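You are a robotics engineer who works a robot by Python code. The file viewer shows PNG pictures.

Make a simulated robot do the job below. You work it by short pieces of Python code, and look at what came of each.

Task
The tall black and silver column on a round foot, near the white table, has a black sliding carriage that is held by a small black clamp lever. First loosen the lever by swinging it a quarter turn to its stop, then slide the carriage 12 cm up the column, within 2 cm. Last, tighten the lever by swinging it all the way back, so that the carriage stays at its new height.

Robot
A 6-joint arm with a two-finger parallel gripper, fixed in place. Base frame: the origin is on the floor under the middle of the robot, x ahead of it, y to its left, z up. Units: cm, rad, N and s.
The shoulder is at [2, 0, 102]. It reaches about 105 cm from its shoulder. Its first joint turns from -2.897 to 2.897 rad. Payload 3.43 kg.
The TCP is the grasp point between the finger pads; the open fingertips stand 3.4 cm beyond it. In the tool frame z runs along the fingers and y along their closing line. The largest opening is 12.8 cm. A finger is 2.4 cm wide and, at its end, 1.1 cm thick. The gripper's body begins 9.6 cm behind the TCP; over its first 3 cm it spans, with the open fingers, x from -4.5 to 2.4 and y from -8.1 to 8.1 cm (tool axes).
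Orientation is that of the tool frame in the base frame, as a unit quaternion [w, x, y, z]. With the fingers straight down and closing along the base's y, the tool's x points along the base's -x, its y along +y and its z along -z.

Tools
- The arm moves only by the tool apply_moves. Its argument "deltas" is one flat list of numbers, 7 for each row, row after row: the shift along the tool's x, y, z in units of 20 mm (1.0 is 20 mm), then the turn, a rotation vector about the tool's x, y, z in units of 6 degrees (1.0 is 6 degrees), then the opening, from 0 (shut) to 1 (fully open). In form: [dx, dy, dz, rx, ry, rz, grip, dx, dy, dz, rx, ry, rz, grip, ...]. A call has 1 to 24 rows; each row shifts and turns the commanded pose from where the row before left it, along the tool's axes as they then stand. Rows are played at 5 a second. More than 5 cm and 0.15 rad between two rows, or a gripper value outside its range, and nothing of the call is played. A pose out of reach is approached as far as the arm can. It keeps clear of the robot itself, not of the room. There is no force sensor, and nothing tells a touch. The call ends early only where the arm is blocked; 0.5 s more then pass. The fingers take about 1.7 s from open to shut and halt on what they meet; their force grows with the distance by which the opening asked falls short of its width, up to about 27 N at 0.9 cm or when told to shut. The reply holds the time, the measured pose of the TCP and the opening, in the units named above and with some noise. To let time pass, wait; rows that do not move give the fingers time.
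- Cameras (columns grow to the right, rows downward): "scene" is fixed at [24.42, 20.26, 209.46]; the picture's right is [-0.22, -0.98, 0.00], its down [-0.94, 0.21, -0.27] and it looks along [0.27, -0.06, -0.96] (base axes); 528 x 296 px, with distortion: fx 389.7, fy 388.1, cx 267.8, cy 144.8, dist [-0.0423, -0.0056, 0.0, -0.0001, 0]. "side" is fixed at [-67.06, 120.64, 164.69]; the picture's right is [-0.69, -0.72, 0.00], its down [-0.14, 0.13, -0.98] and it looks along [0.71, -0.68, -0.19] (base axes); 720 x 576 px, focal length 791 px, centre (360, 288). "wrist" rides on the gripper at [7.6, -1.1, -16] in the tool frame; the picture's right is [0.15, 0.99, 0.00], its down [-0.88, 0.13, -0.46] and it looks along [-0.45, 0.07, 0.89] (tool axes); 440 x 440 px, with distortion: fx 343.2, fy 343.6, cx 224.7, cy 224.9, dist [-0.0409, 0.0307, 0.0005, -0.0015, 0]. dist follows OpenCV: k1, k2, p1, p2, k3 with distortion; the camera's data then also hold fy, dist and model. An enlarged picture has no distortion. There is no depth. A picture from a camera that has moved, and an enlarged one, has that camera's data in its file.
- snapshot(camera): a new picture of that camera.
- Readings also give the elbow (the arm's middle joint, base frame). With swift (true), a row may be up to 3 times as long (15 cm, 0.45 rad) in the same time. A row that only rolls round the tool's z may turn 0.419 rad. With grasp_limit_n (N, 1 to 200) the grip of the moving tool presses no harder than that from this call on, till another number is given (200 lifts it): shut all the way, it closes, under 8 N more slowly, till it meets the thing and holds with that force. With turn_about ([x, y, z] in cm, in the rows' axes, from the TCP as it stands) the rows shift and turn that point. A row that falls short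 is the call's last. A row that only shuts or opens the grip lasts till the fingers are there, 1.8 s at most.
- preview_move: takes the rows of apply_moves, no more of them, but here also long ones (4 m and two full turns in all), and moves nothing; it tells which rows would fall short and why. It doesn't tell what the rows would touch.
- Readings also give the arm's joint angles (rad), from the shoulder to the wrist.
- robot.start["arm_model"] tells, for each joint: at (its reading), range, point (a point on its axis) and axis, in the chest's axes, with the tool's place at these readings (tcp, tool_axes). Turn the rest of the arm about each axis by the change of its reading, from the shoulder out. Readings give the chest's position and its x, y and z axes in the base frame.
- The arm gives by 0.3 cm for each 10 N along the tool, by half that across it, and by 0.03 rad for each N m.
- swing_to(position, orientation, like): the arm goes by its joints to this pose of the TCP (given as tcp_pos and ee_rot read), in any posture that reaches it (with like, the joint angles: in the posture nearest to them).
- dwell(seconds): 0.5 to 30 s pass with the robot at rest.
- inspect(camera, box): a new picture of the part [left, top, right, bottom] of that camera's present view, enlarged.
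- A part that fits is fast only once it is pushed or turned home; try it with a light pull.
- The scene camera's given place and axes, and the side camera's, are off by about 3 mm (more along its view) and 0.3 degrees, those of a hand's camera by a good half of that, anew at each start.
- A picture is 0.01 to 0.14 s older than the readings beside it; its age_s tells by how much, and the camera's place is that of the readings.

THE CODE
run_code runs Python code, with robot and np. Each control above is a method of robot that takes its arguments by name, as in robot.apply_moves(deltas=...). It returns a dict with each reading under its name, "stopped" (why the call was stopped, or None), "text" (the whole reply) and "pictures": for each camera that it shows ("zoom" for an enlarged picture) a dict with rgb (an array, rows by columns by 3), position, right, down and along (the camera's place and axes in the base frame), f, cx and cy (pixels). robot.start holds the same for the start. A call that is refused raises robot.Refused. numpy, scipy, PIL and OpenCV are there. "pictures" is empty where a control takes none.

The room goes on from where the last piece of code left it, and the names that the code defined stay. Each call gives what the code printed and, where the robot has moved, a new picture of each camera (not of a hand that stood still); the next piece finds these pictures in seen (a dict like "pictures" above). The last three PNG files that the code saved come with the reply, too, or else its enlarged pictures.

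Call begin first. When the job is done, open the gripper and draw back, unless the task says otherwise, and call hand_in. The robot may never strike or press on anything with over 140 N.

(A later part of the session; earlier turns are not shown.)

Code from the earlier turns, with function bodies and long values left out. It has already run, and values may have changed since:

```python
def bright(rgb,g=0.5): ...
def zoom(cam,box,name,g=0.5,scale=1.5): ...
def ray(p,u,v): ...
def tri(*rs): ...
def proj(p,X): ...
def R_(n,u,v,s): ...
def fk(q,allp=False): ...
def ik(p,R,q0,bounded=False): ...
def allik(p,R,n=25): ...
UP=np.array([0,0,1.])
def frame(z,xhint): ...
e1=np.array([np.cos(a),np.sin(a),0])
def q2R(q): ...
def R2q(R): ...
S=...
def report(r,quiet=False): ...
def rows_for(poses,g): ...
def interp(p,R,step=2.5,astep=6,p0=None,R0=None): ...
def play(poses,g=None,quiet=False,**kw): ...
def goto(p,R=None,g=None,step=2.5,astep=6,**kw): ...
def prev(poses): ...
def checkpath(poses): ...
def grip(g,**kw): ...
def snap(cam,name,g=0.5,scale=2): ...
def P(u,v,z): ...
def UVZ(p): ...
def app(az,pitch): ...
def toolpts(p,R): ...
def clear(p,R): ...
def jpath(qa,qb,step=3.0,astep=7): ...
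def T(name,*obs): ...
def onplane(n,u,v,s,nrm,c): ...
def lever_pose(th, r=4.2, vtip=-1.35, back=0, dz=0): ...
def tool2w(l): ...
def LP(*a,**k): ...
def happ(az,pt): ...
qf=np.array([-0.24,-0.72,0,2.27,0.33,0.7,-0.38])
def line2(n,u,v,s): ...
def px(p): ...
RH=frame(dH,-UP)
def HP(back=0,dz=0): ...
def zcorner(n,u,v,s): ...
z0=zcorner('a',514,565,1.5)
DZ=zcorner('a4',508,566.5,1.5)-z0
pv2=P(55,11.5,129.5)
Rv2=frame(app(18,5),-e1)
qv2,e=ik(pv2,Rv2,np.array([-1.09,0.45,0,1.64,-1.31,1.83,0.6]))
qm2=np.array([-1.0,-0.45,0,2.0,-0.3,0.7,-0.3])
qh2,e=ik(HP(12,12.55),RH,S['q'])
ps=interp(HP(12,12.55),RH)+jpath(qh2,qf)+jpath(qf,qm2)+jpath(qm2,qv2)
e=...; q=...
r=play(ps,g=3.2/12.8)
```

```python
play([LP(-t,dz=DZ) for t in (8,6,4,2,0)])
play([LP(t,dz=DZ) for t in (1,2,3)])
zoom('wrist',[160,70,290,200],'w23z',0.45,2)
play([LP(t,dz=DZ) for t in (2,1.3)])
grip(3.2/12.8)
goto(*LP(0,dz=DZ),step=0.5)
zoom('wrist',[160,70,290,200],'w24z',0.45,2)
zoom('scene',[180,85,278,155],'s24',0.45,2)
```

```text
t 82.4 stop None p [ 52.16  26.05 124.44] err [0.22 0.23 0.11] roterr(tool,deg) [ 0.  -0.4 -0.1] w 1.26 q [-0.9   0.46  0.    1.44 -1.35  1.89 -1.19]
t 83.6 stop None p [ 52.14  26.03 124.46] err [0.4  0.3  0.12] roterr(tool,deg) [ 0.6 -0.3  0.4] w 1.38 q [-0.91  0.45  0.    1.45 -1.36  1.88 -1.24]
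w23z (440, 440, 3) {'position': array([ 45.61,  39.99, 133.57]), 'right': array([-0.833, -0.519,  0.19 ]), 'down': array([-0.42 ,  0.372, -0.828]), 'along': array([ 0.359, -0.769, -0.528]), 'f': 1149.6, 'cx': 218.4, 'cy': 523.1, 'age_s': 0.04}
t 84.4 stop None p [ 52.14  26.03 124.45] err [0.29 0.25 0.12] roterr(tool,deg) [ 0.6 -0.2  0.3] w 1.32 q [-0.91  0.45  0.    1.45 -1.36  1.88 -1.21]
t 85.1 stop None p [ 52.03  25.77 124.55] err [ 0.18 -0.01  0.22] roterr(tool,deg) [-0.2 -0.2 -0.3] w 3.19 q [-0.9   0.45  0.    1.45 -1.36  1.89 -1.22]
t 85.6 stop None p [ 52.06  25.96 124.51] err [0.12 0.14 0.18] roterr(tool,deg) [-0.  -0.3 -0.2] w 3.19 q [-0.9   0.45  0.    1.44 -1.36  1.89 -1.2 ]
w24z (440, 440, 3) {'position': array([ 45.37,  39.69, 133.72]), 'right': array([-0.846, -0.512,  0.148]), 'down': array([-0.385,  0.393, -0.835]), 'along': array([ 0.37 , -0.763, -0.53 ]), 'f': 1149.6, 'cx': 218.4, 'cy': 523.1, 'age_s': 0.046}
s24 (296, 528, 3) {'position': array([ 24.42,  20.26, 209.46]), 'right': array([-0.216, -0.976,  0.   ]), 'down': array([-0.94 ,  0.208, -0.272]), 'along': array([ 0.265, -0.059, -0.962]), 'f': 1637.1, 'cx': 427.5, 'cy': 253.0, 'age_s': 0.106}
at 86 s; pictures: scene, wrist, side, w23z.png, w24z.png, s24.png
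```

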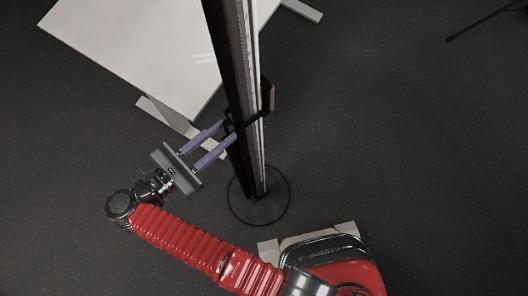

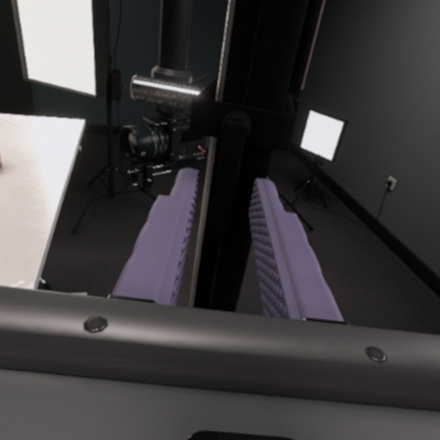

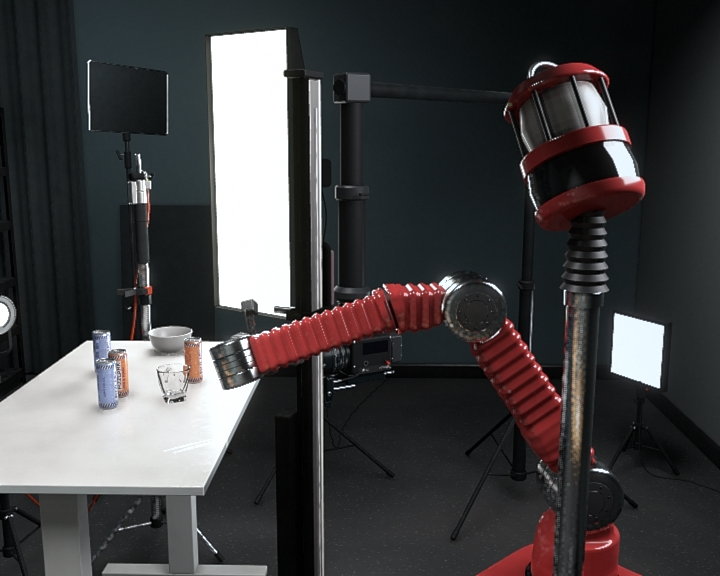

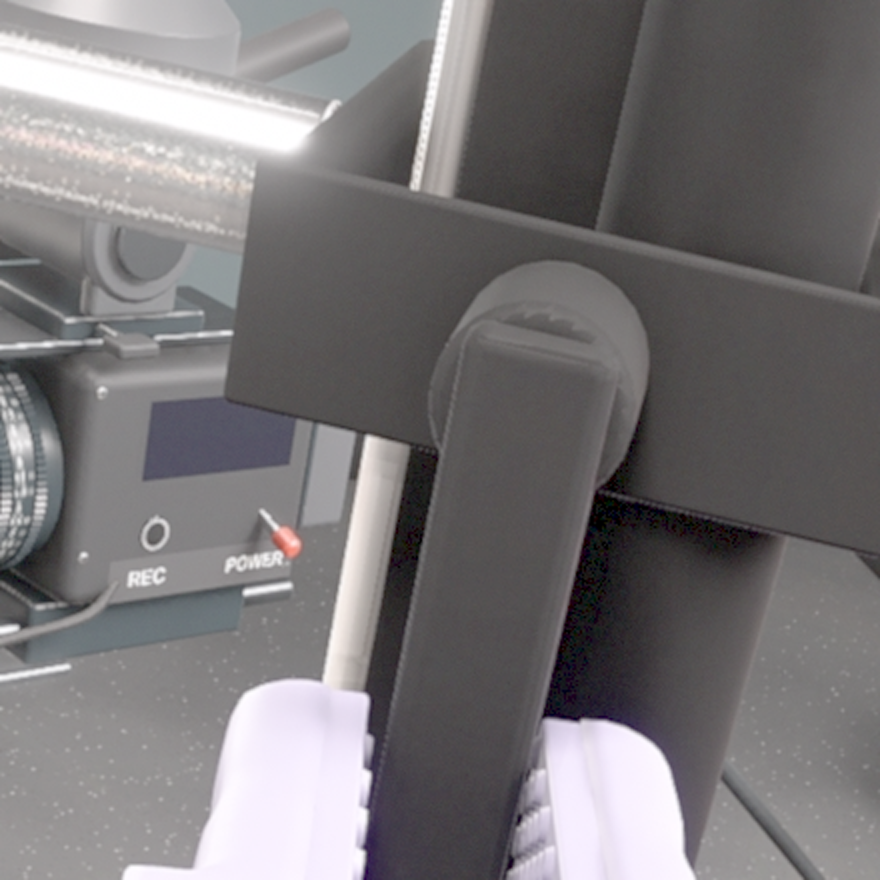

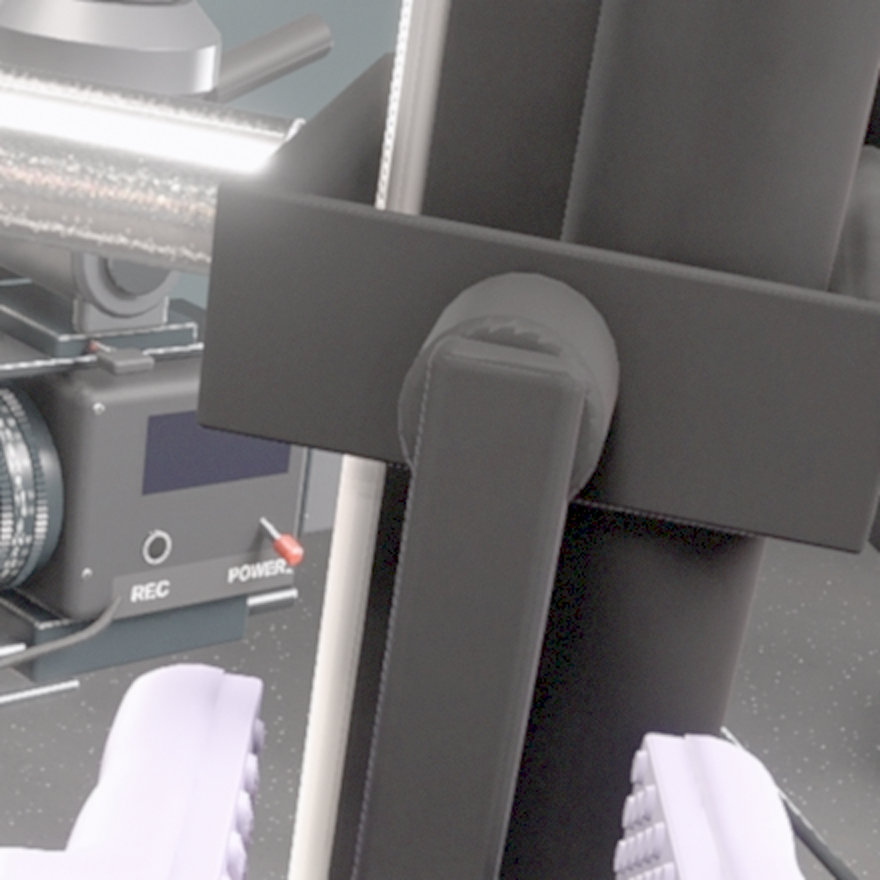

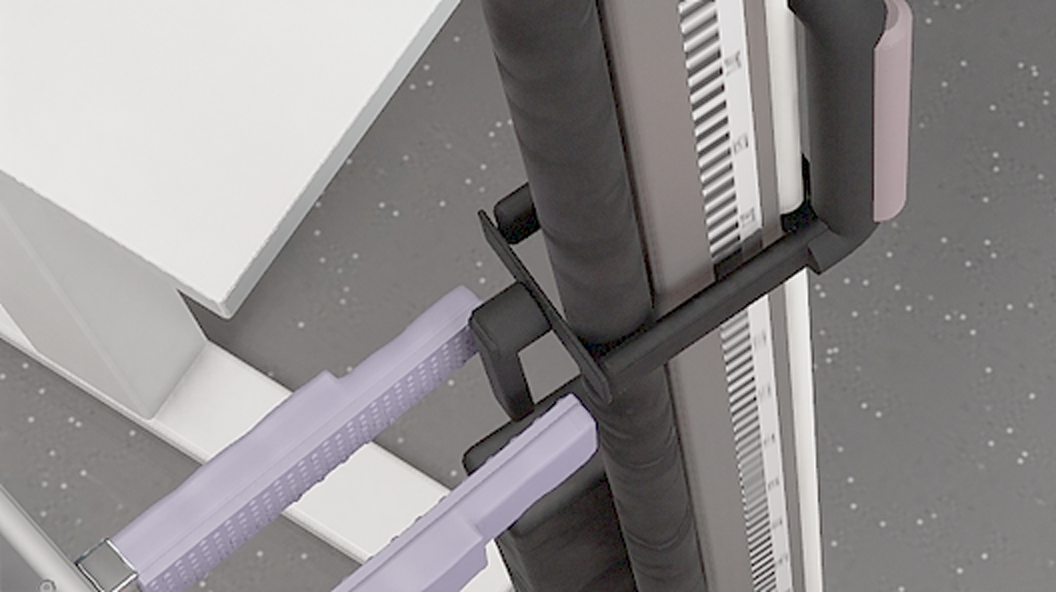

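```python
goto(*LP(0,back=4.5,dz=DZ),step=1.2)
goto(P(54.5,11.5,126.5),frame(app(18,5),UP),step=2,astep=4)
ps=jpath(S['q'],qm2); print(min(clear(p,R) for p,R in ps))
play(ps)
grip(1.0,grasp_limit_n=200)
report(robot.dwell(seconds=3))
zoom('side',[255,270,375,366],'a5',0.45)
zoom('scene',[180,70,298,155],'s25',0.45,2)
```

```text
t 86.8 stop None p [ 49.89  29.65 125.01] err [ 0.22 -0.03  0.28] roterr(tool,deg) [-0.  -0.3 -0.2] w 3.19 q [-0.97  0.5   0.    1.36 -1.34  1.96 -1.22]
t 88.1 stop None p [ 45.15  33.02 126.6 ] err [0.27 0.03 0.1 ] roterr(tool,deg) [-0.2  0.1 -0.2] w 3.19 q [-1.1   0.38  0.    1.51 -1.37  1.89 -1.22]
14.779614732411696
t 92.2 stop None p [ 31.05  36.07 129.58] err [0.23 0.06 0.21] roterr(tool,deg) [-0.2  0.   0.2] w 3.19 q [-1.   -0.44  0.    1.99 -0.29  0.71 -0.31]
t 93.9 stop None p [ 31.08  36.08 129.59] err [0.26 0.07 0.22] roterr(tool,deg) [-0.   0.2  0.3] w 12.77 q [-0.99 -0.44  0.    1.99 -0.29  0.71 -0.31]
t 96.9 stop None p [ 31.08  36.08 129.59] err [0.26 0.07 0.22] roterr(tool,deg) [-0.   0.2  0.3] w 12.77 q [-0.99 -0.44  0.    1.99 -0.29  0.71 -0.31]
a5 (576, 720, 3) {'position': array([-67.06, 120.64, 164.69]), 'right': array([-0.691, -0.723,  0.   ]), 'down': array([-0.139,  0.133, -0.981]), 'along': array([ 0.709, -0.678, -0.192]), 'f': 4747.6, 'cx': 630.0, 'cy': 108.0, 'age_s': 0.077}
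s25 (296, 528, 3) {'position': array([ 24.42,  20.26, 209.46]), 'right': array([-0.216, -0.976,  0.   ]), 'down': array([-0.94 ,  0.208, -0.272]), 'along': array([ 0.265, -0.059, -0.962]), 'f': 1347.6, 'cx': 363.9, 'cy': 260.6, 'age_s': 0.109}
at 97 s; pictures: scene, wrist, side, a5.png, s25.png
```

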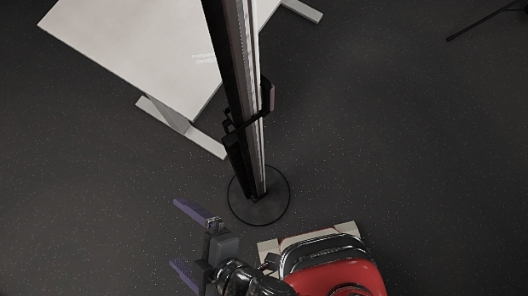

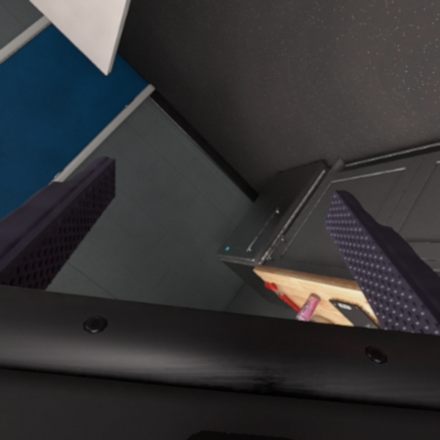

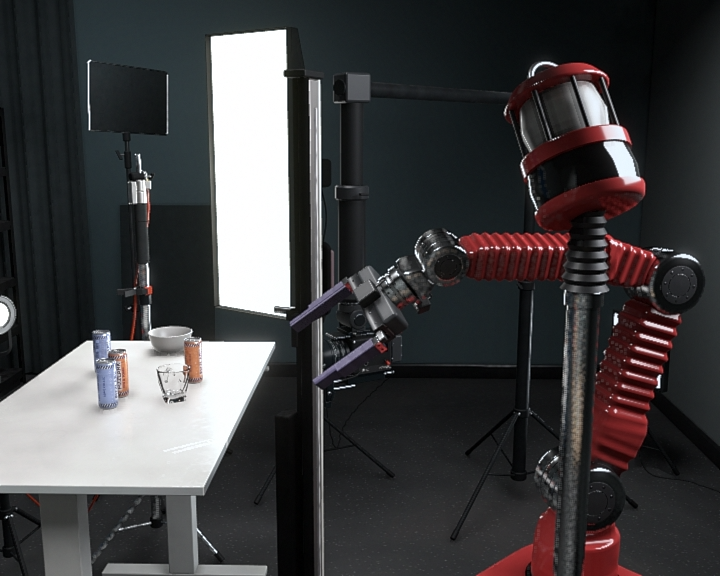

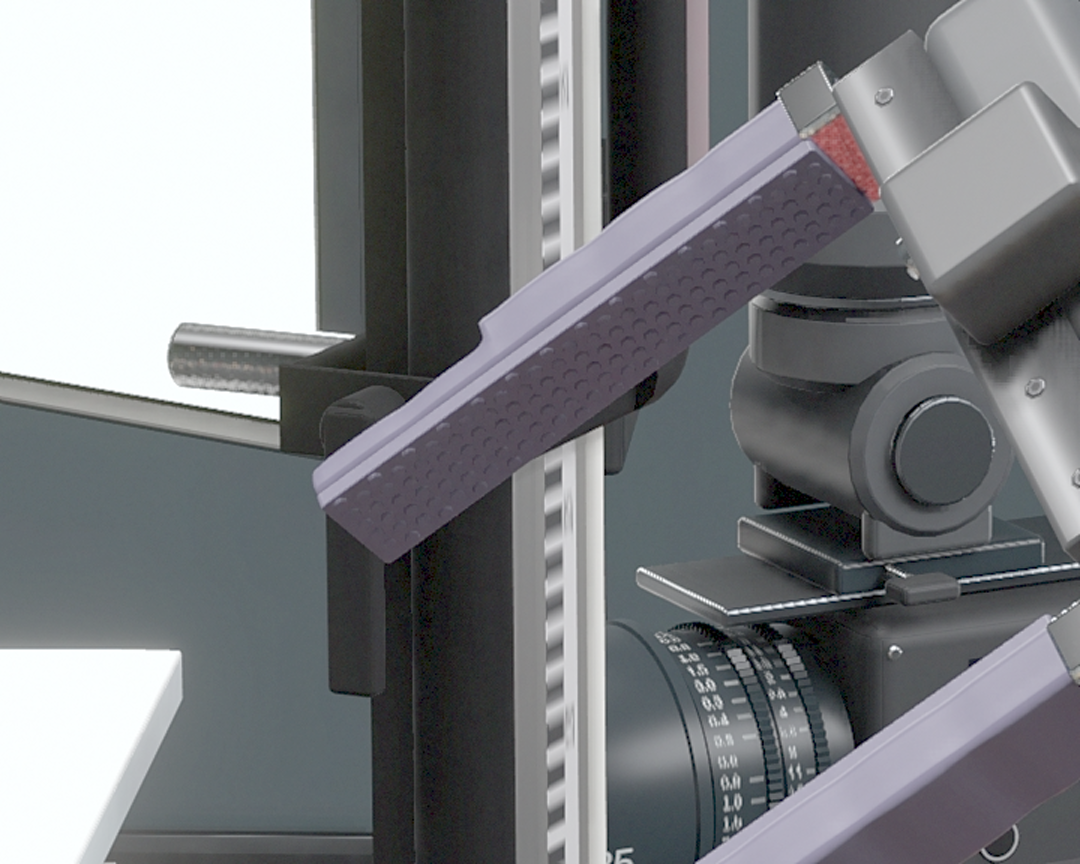

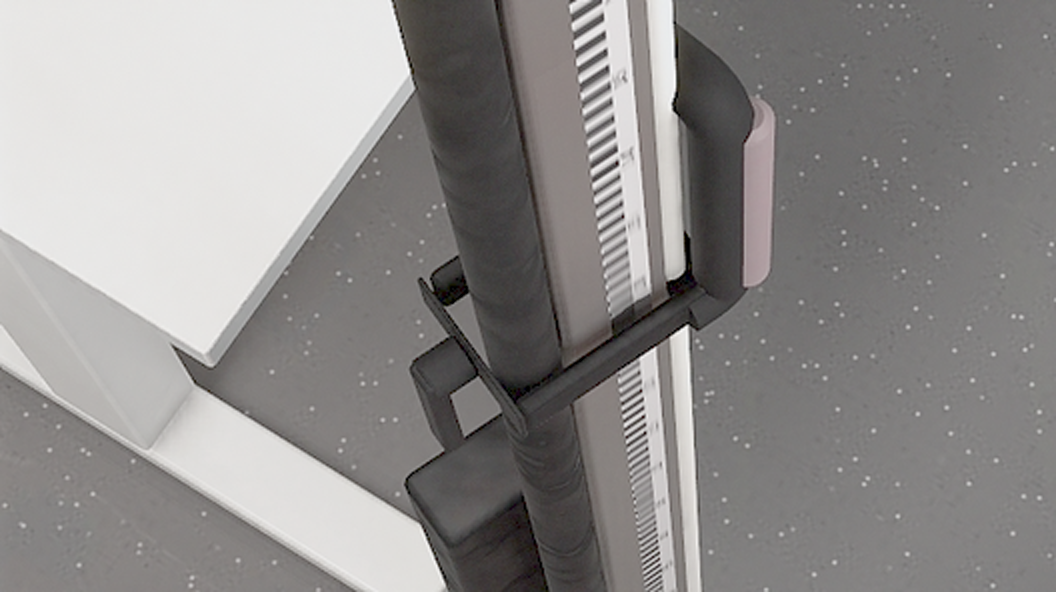

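```python
x1=T('far top now',('a5',280,366,1.5),('s25',421,279,2))
x0=T('far top at start',('a',290,537,1.5),('b',331,321,2))
print('shift',x1-x0)
```

```text
far top now [ 56.48  23.2  129.35] [ 61.02  -2.2  129.35] [0.07, 0.07]
far top at start [ 56.52  23.17 116.89] [ 61.04  -2.25 116.89] [0.06, 0.06]
shift [-0.04  0.03 12.46]
at 97 s; pictures: none, as the robot has not moved
```

Request:
hand_in()

```text
Handed in.
```

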